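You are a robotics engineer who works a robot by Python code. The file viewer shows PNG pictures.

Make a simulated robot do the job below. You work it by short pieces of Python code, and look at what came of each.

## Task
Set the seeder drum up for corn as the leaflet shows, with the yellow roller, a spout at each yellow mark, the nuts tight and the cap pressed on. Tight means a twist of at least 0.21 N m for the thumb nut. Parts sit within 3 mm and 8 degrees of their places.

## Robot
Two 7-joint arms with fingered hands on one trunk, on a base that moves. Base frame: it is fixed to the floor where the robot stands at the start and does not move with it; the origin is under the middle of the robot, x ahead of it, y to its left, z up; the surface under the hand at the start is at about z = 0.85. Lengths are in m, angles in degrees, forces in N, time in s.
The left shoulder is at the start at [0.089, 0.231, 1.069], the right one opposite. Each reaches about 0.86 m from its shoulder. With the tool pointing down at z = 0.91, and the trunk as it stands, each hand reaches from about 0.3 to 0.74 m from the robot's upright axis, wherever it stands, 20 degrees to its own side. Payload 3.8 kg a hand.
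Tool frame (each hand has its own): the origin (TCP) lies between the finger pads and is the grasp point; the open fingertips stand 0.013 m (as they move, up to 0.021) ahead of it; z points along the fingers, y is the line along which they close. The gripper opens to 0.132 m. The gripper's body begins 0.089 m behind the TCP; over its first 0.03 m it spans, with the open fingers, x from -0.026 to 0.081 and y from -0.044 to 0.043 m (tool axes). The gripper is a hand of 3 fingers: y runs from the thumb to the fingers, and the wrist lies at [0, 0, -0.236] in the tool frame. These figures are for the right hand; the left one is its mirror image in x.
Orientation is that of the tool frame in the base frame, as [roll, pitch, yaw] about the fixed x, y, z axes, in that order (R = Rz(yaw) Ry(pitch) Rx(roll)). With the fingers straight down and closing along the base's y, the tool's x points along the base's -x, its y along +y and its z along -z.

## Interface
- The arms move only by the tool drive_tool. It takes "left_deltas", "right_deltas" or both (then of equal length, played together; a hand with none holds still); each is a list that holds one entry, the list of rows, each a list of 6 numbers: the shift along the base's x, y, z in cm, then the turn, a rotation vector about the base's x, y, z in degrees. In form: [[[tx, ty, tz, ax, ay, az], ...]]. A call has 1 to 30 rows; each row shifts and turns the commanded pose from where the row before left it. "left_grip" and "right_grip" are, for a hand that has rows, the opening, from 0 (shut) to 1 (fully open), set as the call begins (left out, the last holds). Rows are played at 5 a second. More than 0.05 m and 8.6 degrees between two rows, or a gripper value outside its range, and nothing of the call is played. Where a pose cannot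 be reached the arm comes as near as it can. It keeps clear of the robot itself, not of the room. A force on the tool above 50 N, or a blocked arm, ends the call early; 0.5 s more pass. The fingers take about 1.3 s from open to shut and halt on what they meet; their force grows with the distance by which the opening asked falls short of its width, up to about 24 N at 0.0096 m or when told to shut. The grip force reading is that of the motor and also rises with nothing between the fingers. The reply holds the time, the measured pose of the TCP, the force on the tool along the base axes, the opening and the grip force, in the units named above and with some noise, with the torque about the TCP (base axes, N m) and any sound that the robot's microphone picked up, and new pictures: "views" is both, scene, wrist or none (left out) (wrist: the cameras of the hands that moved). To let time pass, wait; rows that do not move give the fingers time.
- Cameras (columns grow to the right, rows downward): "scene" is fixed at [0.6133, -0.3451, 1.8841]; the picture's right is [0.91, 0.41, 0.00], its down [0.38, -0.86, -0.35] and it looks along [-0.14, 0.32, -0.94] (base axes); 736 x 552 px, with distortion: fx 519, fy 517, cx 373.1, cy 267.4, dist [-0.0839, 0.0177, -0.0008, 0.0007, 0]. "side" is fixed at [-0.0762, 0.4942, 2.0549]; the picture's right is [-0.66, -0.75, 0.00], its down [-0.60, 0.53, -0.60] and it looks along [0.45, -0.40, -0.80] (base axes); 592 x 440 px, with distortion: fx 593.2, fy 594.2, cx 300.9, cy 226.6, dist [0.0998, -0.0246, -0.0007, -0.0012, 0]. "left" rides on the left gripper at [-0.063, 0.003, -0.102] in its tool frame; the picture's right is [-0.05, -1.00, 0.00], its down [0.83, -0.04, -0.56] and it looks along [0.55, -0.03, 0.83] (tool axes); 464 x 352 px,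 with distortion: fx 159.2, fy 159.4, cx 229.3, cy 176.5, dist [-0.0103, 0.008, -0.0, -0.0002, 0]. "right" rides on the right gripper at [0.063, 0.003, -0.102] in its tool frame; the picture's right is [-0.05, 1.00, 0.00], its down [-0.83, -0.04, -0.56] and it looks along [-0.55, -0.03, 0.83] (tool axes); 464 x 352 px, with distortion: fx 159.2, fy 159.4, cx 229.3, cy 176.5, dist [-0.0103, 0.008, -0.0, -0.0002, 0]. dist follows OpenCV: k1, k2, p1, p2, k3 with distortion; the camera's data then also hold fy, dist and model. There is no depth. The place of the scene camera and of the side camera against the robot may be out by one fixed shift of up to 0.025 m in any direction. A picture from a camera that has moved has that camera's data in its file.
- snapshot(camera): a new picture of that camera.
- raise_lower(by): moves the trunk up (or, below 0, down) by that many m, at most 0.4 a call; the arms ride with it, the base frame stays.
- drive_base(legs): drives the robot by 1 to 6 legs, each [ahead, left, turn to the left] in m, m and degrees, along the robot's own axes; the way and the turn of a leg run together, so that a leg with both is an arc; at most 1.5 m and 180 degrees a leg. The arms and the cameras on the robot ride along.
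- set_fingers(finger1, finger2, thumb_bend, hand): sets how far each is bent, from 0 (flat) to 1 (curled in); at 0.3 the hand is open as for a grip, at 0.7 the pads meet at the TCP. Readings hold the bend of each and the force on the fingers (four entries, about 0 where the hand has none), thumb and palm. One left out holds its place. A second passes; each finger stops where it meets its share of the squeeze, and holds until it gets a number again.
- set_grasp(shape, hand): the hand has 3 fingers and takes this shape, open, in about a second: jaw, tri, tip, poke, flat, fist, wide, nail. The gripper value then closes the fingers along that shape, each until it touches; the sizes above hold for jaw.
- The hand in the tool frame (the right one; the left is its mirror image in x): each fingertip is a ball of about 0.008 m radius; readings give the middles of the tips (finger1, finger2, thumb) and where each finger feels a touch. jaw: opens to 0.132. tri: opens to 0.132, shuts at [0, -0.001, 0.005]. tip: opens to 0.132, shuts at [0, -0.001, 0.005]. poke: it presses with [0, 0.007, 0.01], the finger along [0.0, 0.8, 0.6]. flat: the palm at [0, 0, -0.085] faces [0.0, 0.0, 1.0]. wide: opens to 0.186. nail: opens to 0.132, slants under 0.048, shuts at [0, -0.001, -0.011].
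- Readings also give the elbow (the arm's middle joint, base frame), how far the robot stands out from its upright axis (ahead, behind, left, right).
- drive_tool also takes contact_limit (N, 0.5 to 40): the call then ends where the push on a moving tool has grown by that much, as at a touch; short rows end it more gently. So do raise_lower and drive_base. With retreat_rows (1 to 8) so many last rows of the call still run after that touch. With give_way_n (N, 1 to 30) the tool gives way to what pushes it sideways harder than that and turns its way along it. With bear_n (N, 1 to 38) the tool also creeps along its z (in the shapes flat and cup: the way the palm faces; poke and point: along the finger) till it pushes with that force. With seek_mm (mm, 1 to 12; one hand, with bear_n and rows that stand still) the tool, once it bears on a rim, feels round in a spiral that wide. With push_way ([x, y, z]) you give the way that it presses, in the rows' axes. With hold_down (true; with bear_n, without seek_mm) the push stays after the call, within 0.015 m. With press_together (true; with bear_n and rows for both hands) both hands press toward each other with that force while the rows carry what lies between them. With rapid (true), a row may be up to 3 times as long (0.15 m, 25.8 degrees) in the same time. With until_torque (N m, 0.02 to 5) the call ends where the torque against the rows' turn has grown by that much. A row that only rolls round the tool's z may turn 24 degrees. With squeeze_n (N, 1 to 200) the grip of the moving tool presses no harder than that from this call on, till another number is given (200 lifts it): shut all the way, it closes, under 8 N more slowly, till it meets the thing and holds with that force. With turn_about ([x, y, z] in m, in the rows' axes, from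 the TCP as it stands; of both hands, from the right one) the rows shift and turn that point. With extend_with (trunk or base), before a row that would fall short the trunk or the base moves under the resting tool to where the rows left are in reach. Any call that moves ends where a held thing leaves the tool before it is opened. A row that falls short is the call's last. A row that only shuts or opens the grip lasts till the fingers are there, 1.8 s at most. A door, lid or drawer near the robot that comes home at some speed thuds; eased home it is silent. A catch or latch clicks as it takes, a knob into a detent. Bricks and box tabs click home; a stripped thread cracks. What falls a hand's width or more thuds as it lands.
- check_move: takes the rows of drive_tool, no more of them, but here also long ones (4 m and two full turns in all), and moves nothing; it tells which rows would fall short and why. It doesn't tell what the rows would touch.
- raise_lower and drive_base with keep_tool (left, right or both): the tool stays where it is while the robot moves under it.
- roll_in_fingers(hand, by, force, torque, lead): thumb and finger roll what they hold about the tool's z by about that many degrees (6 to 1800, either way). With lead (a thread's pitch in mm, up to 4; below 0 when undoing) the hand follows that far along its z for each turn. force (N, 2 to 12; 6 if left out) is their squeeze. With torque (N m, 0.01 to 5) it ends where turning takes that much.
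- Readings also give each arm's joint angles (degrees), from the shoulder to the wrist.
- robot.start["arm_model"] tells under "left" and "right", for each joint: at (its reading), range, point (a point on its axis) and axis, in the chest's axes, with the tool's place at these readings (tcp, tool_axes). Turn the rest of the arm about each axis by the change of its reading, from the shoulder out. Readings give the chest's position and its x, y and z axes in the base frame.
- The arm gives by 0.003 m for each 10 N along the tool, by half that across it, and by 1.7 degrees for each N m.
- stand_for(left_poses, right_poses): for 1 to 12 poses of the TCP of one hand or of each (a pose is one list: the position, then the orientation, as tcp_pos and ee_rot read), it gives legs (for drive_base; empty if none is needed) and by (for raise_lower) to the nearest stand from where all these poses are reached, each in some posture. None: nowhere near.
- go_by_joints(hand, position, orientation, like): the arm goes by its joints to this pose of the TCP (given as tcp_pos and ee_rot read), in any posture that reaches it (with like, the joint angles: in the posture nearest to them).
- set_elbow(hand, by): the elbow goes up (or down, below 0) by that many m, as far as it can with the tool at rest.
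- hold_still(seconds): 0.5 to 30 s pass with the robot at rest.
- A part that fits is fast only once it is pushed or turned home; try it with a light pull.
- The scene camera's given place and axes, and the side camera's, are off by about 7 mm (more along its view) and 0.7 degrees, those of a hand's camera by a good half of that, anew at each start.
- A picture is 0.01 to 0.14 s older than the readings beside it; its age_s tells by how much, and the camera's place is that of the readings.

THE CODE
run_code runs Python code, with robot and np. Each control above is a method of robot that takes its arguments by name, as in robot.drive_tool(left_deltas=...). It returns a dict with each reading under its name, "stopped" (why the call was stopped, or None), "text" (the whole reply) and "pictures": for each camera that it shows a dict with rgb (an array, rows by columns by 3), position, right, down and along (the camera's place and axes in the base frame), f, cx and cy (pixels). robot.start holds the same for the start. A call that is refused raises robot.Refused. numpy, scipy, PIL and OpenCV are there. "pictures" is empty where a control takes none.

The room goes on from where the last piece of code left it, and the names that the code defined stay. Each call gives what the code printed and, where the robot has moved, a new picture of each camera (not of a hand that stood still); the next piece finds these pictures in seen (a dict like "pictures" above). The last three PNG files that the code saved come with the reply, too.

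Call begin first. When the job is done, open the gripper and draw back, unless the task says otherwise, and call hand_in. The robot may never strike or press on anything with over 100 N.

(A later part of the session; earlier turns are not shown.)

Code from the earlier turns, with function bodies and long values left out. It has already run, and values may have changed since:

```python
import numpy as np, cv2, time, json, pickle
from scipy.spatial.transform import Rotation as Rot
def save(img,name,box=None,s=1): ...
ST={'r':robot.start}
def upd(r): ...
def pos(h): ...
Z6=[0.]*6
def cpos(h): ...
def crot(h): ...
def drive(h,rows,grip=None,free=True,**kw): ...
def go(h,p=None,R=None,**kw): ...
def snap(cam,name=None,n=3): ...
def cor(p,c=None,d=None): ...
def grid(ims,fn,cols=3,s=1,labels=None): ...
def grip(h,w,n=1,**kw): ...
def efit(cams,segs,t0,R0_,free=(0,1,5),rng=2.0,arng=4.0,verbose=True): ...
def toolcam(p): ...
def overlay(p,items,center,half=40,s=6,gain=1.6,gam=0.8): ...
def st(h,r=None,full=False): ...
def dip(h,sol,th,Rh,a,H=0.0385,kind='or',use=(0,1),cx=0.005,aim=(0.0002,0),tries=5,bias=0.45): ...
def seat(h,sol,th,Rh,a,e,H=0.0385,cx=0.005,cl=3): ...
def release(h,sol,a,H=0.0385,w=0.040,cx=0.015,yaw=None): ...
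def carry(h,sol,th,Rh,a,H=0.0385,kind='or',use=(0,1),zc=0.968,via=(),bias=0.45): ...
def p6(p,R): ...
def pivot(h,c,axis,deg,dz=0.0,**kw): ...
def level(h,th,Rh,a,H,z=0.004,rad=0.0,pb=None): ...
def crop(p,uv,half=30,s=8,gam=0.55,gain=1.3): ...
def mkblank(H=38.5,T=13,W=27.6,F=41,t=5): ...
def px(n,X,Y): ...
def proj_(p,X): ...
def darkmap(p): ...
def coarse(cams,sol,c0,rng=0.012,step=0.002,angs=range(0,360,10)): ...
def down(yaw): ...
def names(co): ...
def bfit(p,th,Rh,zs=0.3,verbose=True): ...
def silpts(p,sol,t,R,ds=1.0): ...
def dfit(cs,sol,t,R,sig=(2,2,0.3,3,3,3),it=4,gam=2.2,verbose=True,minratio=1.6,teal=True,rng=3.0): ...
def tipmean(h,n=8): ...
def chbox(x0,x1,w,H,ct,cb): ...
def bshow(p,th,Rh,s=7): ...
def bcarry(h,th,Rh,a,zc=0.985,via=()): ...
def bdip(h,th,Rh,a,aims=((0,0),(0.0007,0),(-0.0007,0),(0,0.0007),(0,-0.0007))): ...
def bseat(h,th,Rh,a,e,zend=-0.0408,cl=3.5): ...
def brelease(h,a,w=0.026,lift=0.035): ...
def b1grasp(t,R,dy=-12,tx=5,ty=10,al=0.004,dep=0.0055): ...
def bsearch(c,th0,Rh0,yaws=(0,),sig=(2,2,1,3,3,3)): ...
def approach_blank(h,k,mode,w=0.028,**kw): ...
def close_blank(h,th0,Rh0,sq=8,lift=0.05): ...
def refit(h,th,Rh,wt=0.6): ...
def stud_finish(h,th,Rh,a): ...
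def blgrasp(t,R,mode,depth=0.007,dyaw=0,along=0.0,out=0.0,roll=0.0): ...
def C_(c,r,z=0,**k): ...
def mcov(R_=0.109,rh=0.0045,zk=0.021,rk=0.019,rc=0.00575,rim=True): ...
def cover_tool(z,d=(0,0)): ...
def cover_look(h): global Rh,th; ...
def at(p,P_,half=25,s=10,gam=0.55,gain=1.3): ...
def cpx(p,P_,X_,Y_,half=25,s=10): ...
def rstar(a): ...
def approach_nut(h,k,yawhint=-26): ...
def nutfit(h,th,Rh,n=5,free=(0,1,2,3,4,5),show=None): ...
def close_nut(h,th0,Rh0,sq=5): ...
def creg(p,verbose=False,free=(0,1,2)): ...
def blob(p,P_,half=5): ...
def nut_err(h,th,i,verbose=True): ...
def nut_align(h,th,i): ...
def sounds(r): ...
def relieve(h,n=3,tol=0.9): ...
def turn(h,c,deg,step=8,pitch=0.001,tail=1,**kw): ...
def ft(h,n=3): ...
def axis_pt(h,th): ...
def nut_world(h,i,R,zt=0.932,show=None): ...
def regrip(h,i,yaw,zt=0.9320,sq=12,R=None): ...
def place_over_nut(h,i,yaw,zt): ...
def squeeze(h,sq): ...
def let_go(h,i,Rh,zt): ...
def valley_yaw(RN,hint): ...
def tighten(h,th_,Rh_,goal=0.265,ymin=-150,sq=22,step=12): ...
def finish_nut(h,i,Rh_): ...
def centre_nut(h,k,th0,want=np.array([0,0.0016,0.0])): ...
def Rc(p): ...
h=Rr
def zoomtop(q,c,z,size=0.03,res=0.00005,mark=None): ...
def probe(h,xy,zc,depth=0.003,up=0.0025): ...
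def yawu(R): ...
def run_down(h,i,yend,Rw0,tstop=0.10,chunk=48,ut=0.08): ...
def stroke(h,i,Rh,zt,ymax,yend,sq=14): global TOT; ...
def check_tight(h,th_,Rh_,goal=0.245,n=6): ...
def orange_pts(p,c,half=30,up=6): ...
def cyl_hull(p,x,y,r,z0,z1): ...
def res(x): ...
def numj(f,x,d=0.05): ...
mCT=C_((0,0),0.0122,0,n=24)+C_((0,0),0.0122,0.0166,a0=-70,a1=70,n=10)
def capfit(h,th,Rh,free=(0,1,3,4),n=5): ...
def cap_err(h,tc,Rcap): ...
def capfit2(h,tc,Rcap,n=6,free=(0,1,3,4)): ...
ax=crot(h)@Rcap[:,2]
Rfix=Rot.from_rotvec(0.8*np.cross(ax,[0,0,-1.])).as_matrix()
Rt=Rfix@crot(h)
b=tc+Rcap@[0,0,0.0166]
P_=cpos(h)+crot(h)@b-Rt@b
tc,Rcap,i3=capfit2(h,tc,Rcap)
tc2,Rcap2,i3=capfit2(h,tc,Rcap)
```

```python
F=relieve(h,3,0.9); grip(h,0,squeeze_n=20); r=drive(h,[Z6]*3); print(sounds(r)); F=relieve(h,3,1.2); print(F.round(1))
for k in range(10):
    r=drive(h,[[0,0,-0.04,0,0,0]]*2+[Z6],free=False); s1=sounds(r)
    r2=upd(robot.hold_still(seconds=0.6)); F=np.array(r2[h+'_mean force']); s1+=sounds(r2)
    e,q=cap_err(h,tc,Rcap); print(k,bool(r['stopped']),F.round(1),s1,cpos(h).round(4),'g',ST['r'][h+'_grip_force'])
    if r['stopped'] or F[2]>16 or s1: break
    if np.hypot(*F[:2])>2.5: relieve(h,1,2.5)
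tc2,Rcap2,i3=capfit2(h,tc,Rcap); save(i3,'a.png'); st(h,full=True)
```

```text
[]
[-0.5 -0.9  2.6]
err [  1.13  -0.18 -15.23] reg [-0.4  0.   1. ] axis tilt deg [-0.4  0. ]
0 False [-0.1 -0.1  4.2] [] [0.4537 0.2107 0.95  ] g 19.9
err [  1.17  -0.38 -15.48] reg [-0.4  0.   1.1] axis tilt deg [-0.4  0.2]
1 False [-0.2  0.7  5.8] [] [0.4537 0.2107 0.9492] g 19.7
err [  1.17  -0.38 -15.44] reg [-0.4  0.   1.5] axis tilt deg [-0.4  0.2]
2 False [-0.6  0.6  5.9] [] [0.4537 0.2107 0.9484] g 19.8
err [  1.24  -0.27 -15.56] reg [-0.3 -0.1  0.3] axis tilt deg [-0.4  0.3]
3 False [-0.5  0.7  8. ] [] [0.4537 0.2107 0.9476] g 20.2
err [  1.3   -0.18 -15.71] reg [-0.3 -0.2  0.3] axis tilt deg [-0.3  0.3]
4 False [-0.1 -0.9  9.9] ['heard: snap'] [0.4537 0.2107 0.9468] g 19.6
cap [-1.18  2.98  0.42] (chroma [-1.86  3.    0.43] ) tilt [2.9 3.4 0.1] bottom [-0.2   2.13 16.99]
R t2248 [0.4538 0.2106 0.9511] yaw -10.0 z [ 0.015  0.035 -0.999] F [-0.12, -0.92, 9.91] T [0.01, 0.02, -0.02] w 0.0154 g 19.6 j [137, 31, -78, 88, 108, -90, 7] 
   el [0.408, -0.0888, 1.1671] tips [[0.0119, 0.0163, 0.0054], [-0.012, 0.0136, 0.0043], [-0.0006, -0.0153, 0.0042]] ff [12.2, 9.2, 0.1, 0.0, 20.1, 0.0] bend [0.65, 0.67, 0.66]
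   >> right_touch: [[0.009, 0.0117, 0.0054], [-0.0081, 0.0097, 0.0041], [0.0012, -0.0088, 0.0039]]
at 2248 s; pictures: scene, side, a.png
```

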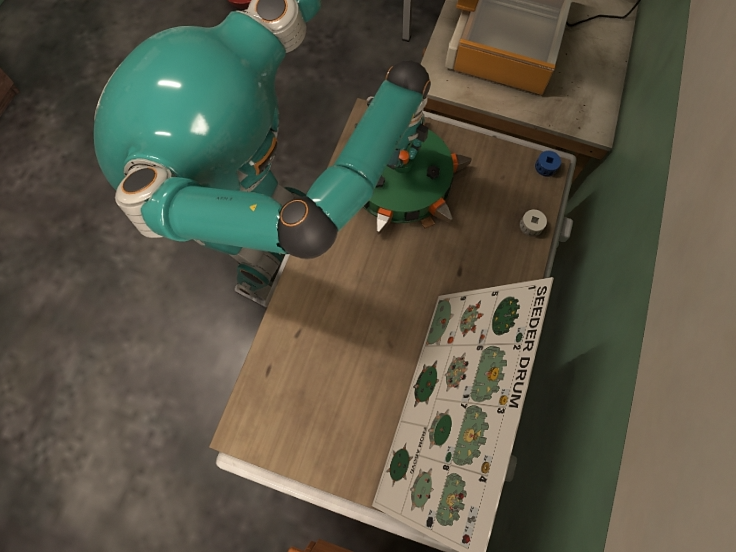

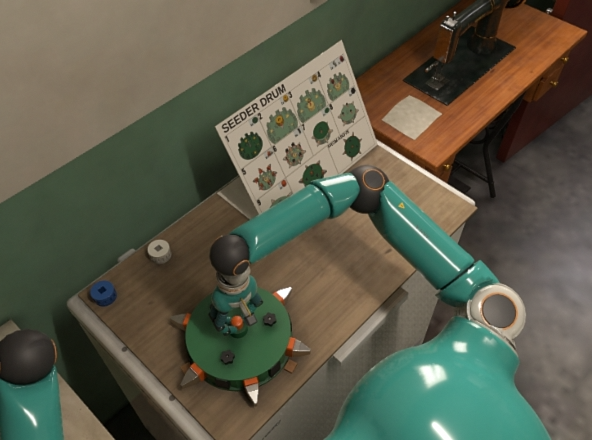

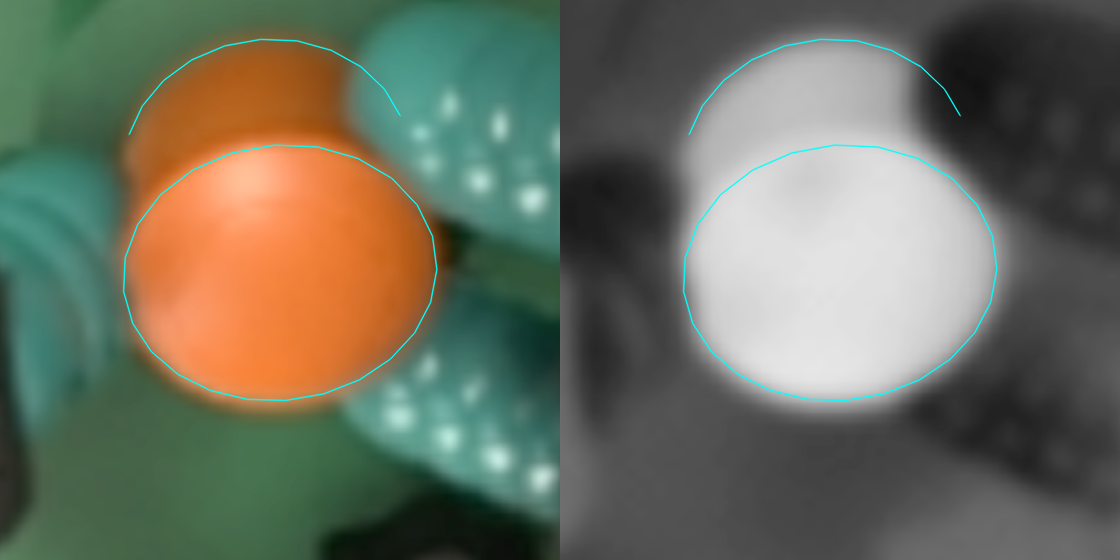

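```python
for k in range(20):
    F=np.array(upd(robot.hold_still(seconds=0.6))[h+'_mean force']); print(F.round(1),cpos(h)[2].round(4),pos(h)[2].round(4))
    if F[2]<-1.5 or cpos(h)[2]>0.9545: break
    d=0.1 if F[2]>4 else 0.035
    r=drive(h,[[0,0,d,0,0,0],Z6],free=False)
    if sounds(r): print(sounds(r)); break
e,q=cap_err(h,tc,Rcap)
r=drive(h,[[0,0,-0.06,0,0,0],Z6],free=False); print(ft(h,2),sounds(r))
```

```text
[ 0.2 -0.8  9.7] 0.9468 0.9511
[-0.4 -0.8  8.6] 0.9478 0.9512
[-0.3 -0.7  6.8] 0.9488 0.9514
[ 1.  -0.2  5.8] 0.9498 0.9516
[-0.4 -0.3  4.6] 0.9508 0.9517
[-0.  -0.8  3.6] 0.9518 0.9525
[ 0.2 -0.3  2.5] 0.9521 0.9526
[-0.3 -0.   0.7] 0.9525 0.9528
[0.2 0.4 0.5] 0.9528 0.9528
[0.4 0.3 0.6] 0.9532 0.9528
[-0.4  0.1 -2.2] 0.9535 0.953
err [  1.38  -0.28 -14.38] reg [-0.1 -0.1 -0.6] axis tilt deg [-0.6 -0. ]
(array([-1.05,  2.08, -0.6 ]), array([0.005, 0.01 , 0.015])) []
at 2261 s; pictures: scene, side
```

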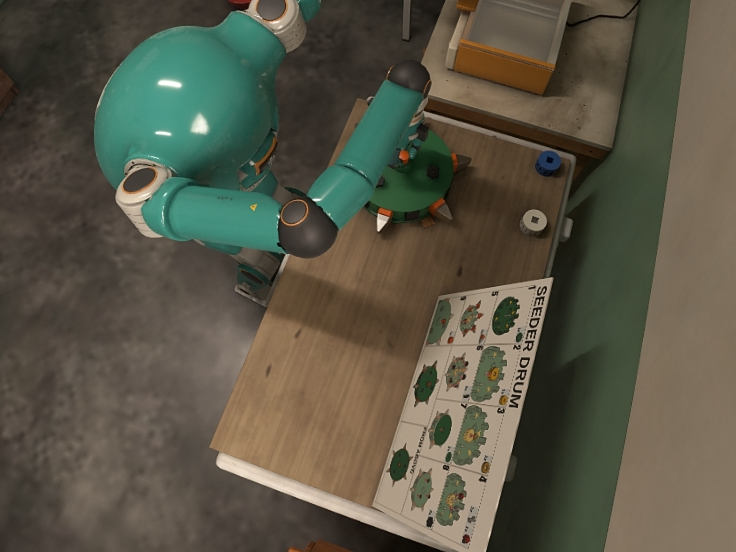

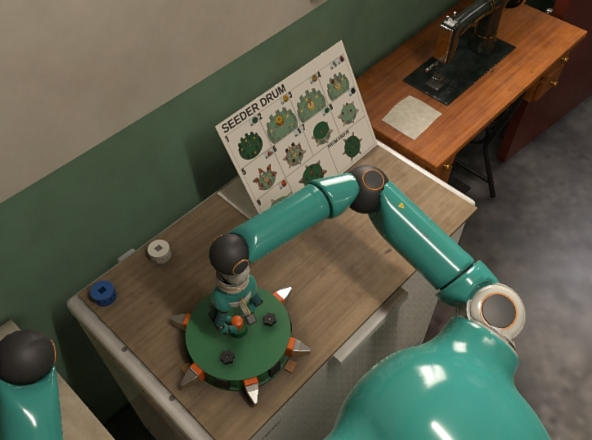

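```python
relieve(h,2,1.2)
for k in range(9):
    r=drive(h,[[0,0,-0.05,0,0,0]]*2+[Z6],free=False); s1=sounds(r)
    r2=upd(robot.hold_still(seconds=0.6)); F=np.array(r2[h+'_mean force']); s1+=sounds(r2); print(F.round(1),pos(h)[2].round(4),s1)
    if F[2]>11.5 or r['stopped']: break
for k in range(12):
    if F[2]<3: break
    r=drive(h,[[0,0,0.1,0,0,0],Z6],free=False); F=np.array(upd(robot.hold_still(seconds=0.6))[h+'_mean force'])
print(F.round(1))
r=grip(h,0,squeeze_n=6); r=grip(h,0.042,3); print(sounds(r)); st(h,full=True)
r=go(h,cpos(h)+[0,0,0.035],step=0.006,tail=2,contact_limit=3); print(sounds(r))
```

```text
[ 0.2 -0.2  1.8] 0.9526 []
[ 0.7 -1.8  2.8] 0.9525 []
[ 0.6 -0.6  4.3] 0.9512 []
[ 0.7 -2.3  6.7] 0.9509 []
[ 0.5 -2.4  8.6] 0.9507 []
[ 0.5 -1.   8.9] 0.9513 []
[ 0.  -0.9 10.6] 0.9512 []
[ 1.  -1.9 12.4] 0.951 []
[ 1.1 -2.2  1.1]
[]
R t2283 [0.4522 0.2117 0.9514] yaw -10.0 z [ 0.014  0.028 -1.   ] F [0.42, -0.5, 0.78] T [-0.02, 0.01, -0.02] w 0.0409 g 0.2 j [137, 30, -77, 88, 108, -90, 7] 
   el [0.4077, -0.0904, 1.1688] tips [[0.0118, 0.0292, 0.0052], [-0.0121, 0.0285, 0.0048], [-0.0009, -0.0306, 0.0052]] ff [0.0, 0.0, 0.0, 0.0, 0.0, 0.0] bend [0.57, 0.58, 0.58]
R t2285 [0.4535 0.2121 0.9856] yaw -10.0 z [ 0.014  0.028 -1.   ] F [-0.15, 0.02, -0.17] T [0.01, 0.03, -0.01] w 0.0409 g 0.1 j [139, 31, -75, 85, 111, -94, 6] 
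[]
at 2285 s; pictures: scene, right, side
```

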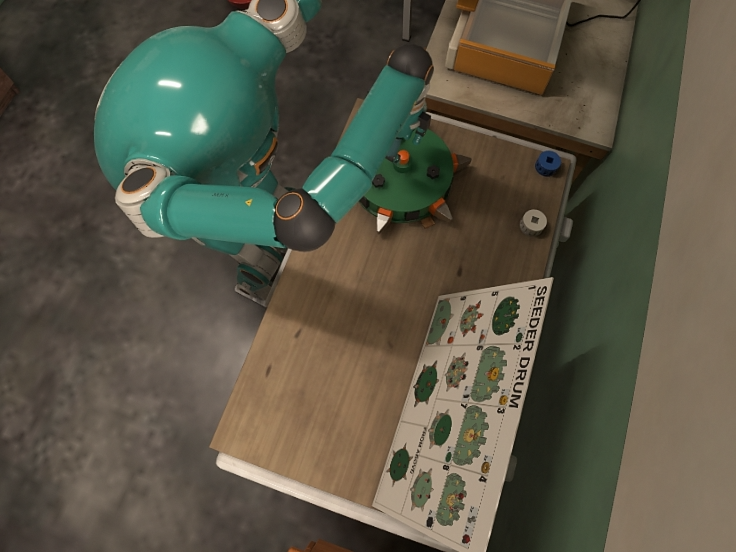

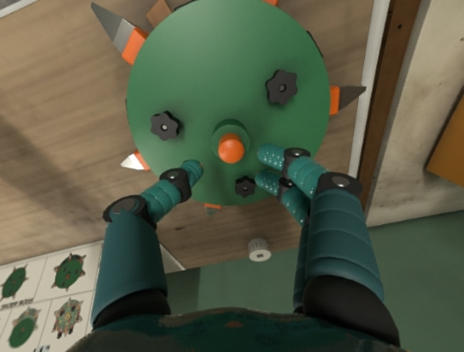

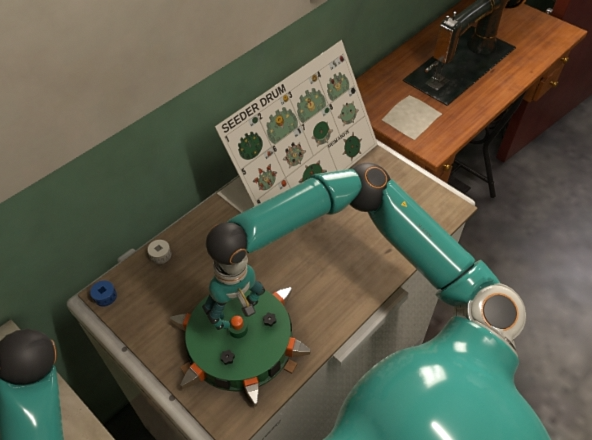

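```python
go(h,np.array([0.46,0.17,1.03]),down(-10),step=0.02,quiet=True); grip(h,0.11,2)
go(h,np.array([0.46,0.0,1.0]),down(90),step=0.02,quiet=True)
go(h,np.array([0.455,0.04,0.93]),down(90),step=0.015,tail=3,quiet=True,contact_limit=3) if False else None
go(h,np.array([0.455,0.06,0.975]),down(90),step=0.015,tail=3,quiet=True,contact_limit=3); st(h)
q=creg(snap(h,n=6),verbose=True)
mW=C_((0,0),0.0122,0,n=24)+C_((0,0),0.0122,-0.0166,a0=190,a1=350,n=10)
tW=np.array([0.4527,0.2135,0.9516])
A=overlay(q,[(mW,tW,np.eye(3))],tW,25,12,1.3); B=overlay(q,[],np.array([0.453,0.19,0.91]),100,3,1.4)
grid([A,B],'a.png',2)
go(h,np.array([0.42,-0.10,1.08]),down(20),step=0.025,tail=2,quiet=True); st(h)
s0=robot.start['pictures']['scene']['rgb']; s1=snap('scene',n=3)['rgb']
save(np.hstack([s0,np.uint8(s1)]),'b.png')
```

```text
R t2294 [0.4548 0.0594 0.9753] yaw 89.8 z [ 0.003 -0.    -1.   ] F [-0.26, 0.27, 0.26] T [-0.01, -0.01, -0.01] w 0.1076 g 0.1 j [127, 53, -65, 106, 108, -101, -96] 
fit d [-0.11 -2.41  1.78  0.    0.    0.  ] score 0.96 t [0.4531 0.2113 0.9168] ang 4.7
R t2296 [ 0.419  -0.1024  1.0806] yaw 20.0 z [ 0.002  0.004 -1.   ] F [-0.21, 0.09, 0.29] T [0.0, 0.0, -0.01] w 0.1076 g 0.0 j [136, 81, -64, 110, 123, -111, -42]
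at 2296 s; pictures: scene, right, side, a.png, b.png
```

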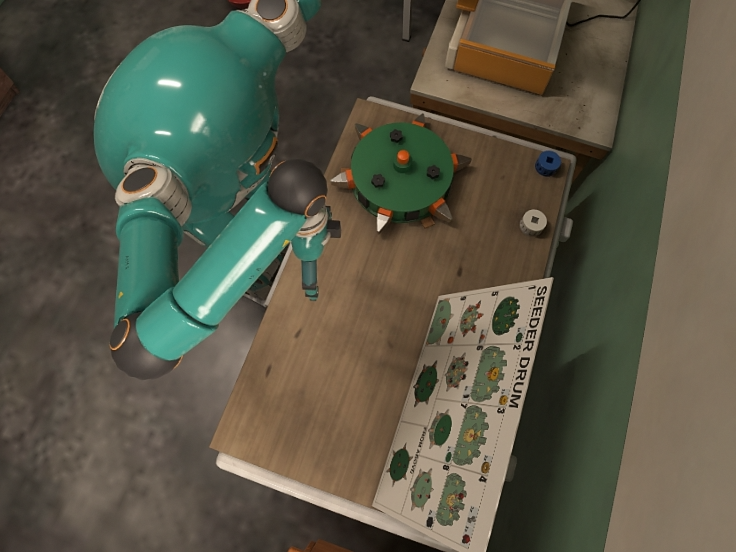

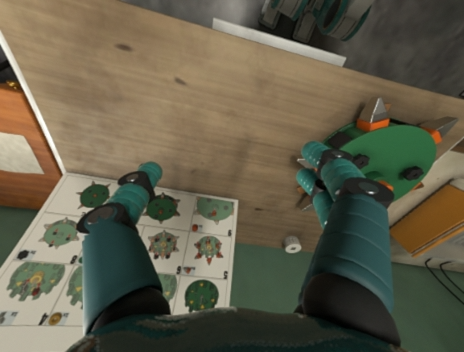

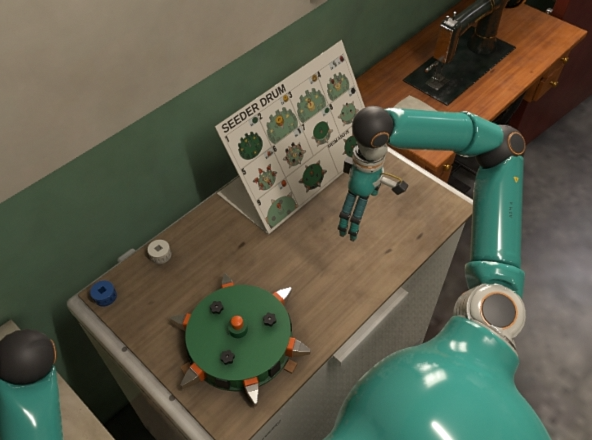

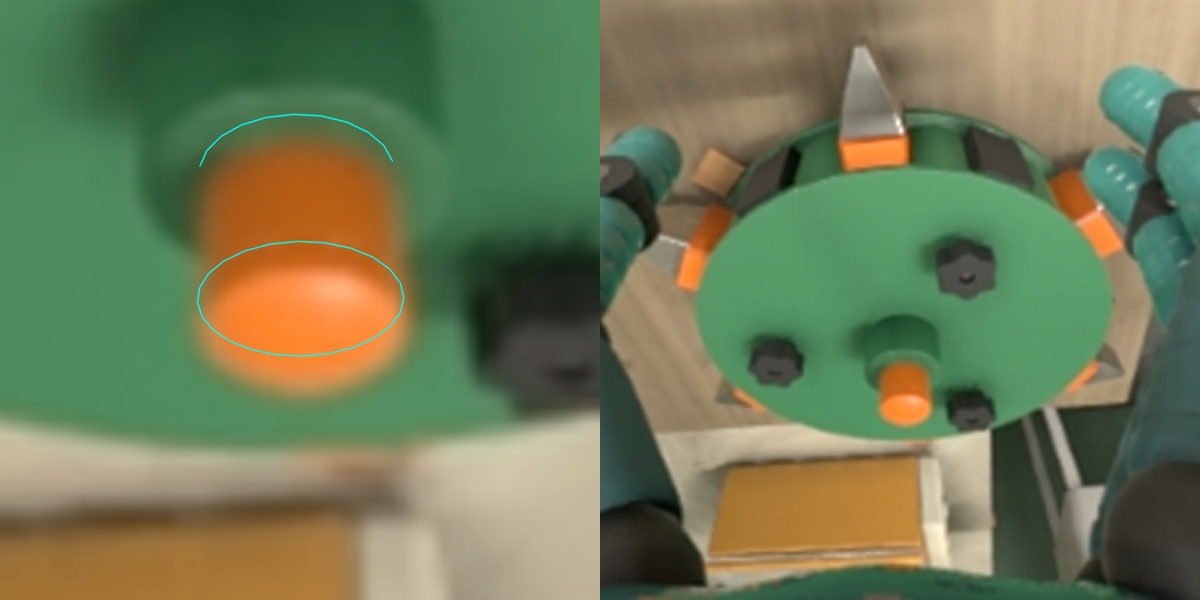

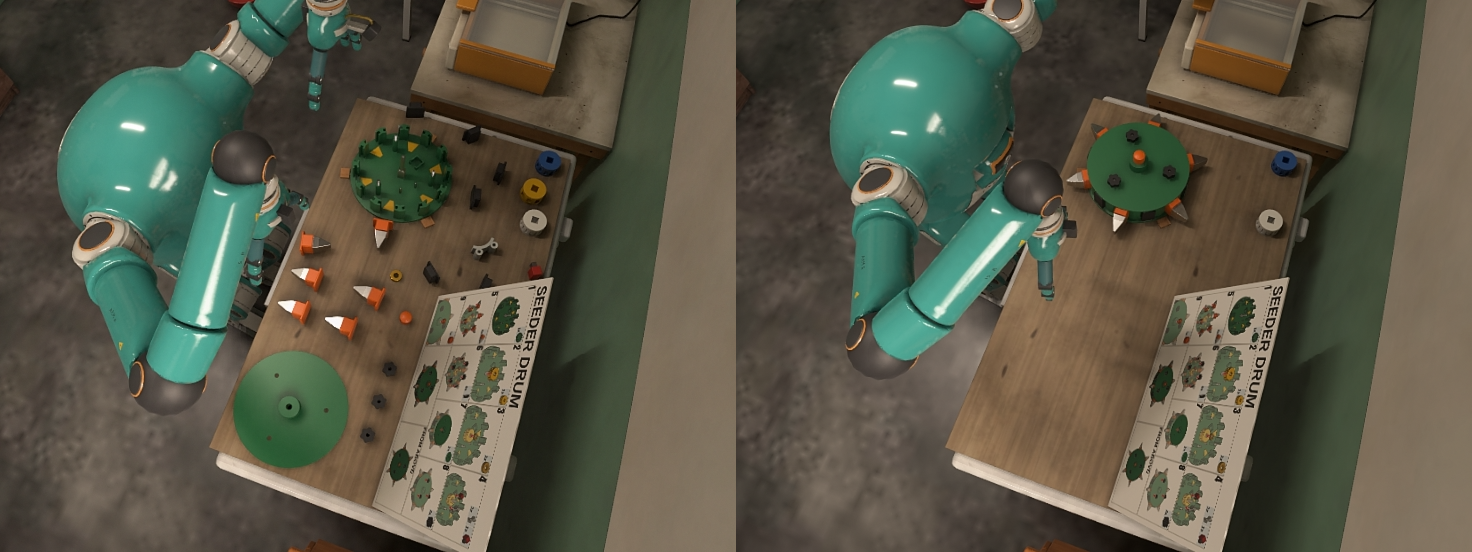

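```python
ims=[]
go(h,np.array([0.455,0.03,1.02]),down(90),step=0.025,quiet=True)
for P_,yw in [((0.454,0.125,0.968),90),((0.454,0.175,0.985),90)]:
    go(h,np.array(P_),down(yw),step=0.012,tail=3,quiet=True,contact_limit=3)
    p=cor(snap(h,n=8)); a=p['rgb'].astype(np.float32); o=np.clip((a[...,0]-a[...,1])*1.3+90,0,255); p2=dict(p); p2['rgb']=np.uint8(np.dstack([o,o,o]))
    mKn=C_((0,0),0.020,0,a0=170,a1=370,n=16)
    tK,_=efit([p],mKn,np.array([0.453,0.2137,0.935]),np.eye(3),free=(0,1),rng=1.0,verbose=False)
    mB=C_((0,0),0.0122,0,a0=195,a1=345,n=10)
    tB,_=efit([p2],mB,tK+[0,0,0.001],np.eye(3),free=(0,2),rng=1.0,verbose=False)
    tT,_=efit([p],mB,tK+[0,0,0.0175],np.eye(3),free=(0,2),rng=1.0,verbose=False)
    print('knob',tK.round(4),'cap bottom - knob top',((tB-tK)*1e3).round(1),'cap rim - knob top',((tT-tK)*1e3).round(1))
    ims.append(overlay(p,[(mKn,tK,np.eye(3)),(mB,tB,np.eye(3)),(mB,tT,np.eye(3))],tK+[0,0,0.005],25,12,1.4))
grid(ims,'a.png',2)
go(h,np.array([0.455,0.10,1.03]),step=0.02,quiet=True)
go(h,np.array([0.42,-0.10,1.08]),down(20),step=0.025,tail=2,quiet=True); grip(h,0.132,2); st(h)
```

```text
knob [0.4526 0.2152 0.935 ] cap bottom - knob top [-0.4  0.   1.9] cap rim - knob top [-0.4  0.  19.1]
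knob [0.4529 0.2144 0.935 ] cap bottom - knob top [-0.5  0.   2.8] cap rim - knob top [-0.6  0.  20.4]
R t2312 [ 0.4176 -0.1007  1.0814] yaw 19.9 z [ 0.003 -0.004 -1.   ] F [0.31, -0.1, 0.22] T [-0.02, 0.0, 0.01] w 0.1315 g 0.1 j [144, 82, -74, 110, 125, -109, -44]
at 2312 s; pictures: scene, right, side, a.png
```

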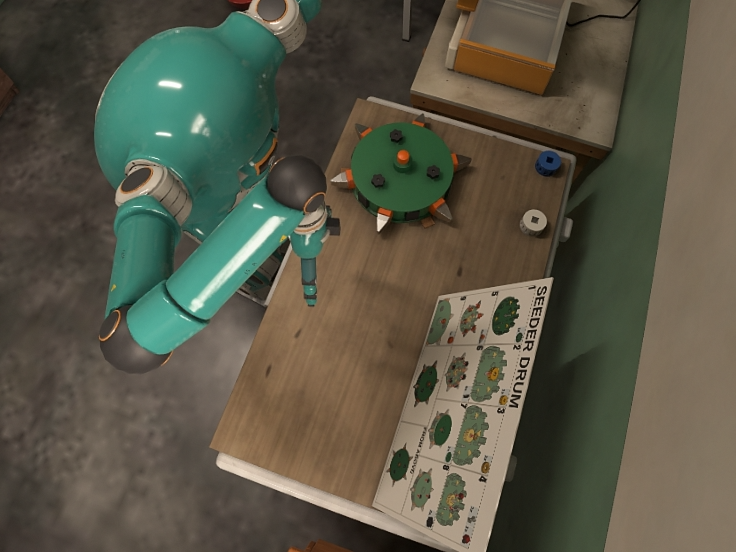

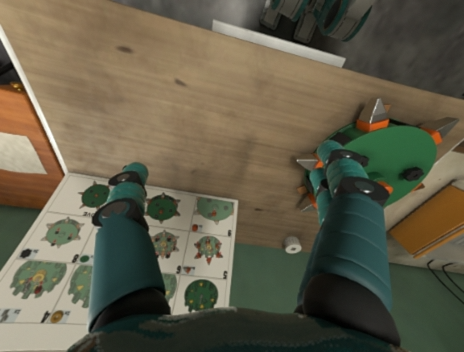

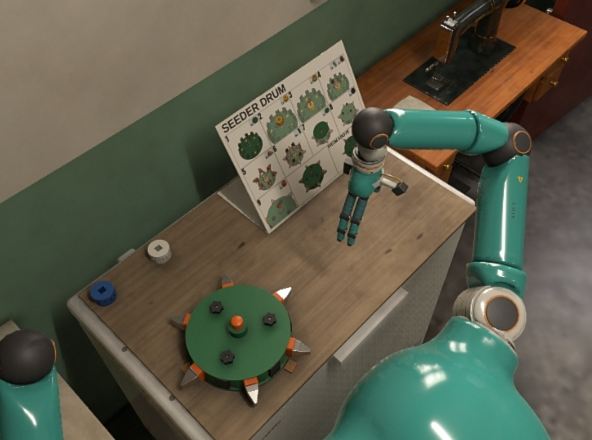

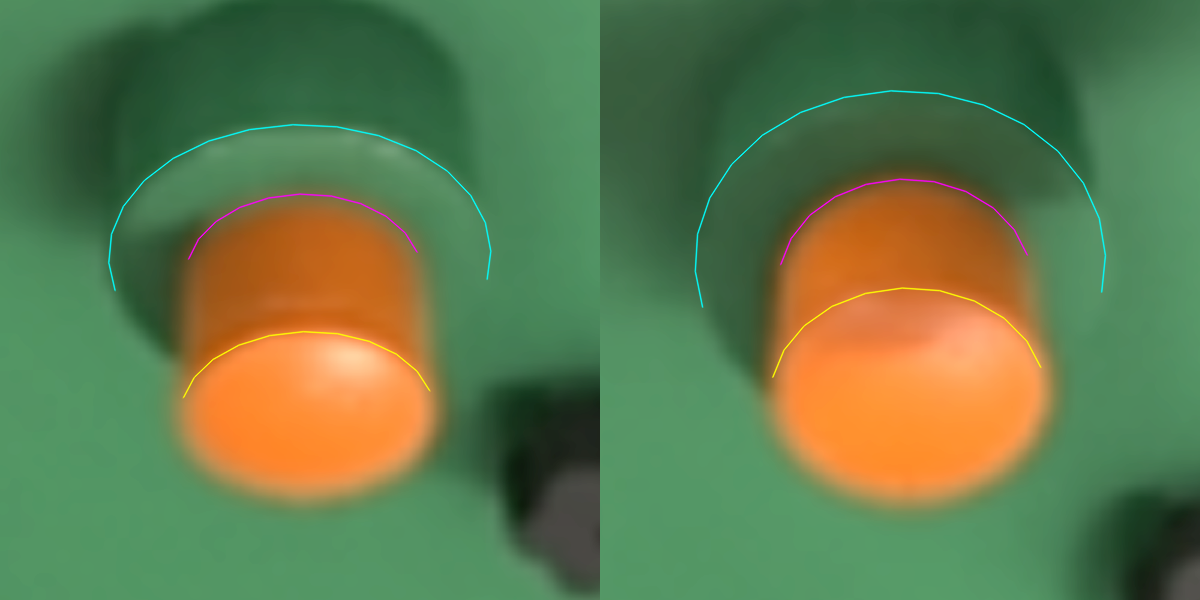

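Request:
hand_in()

```text
Handed in.
```

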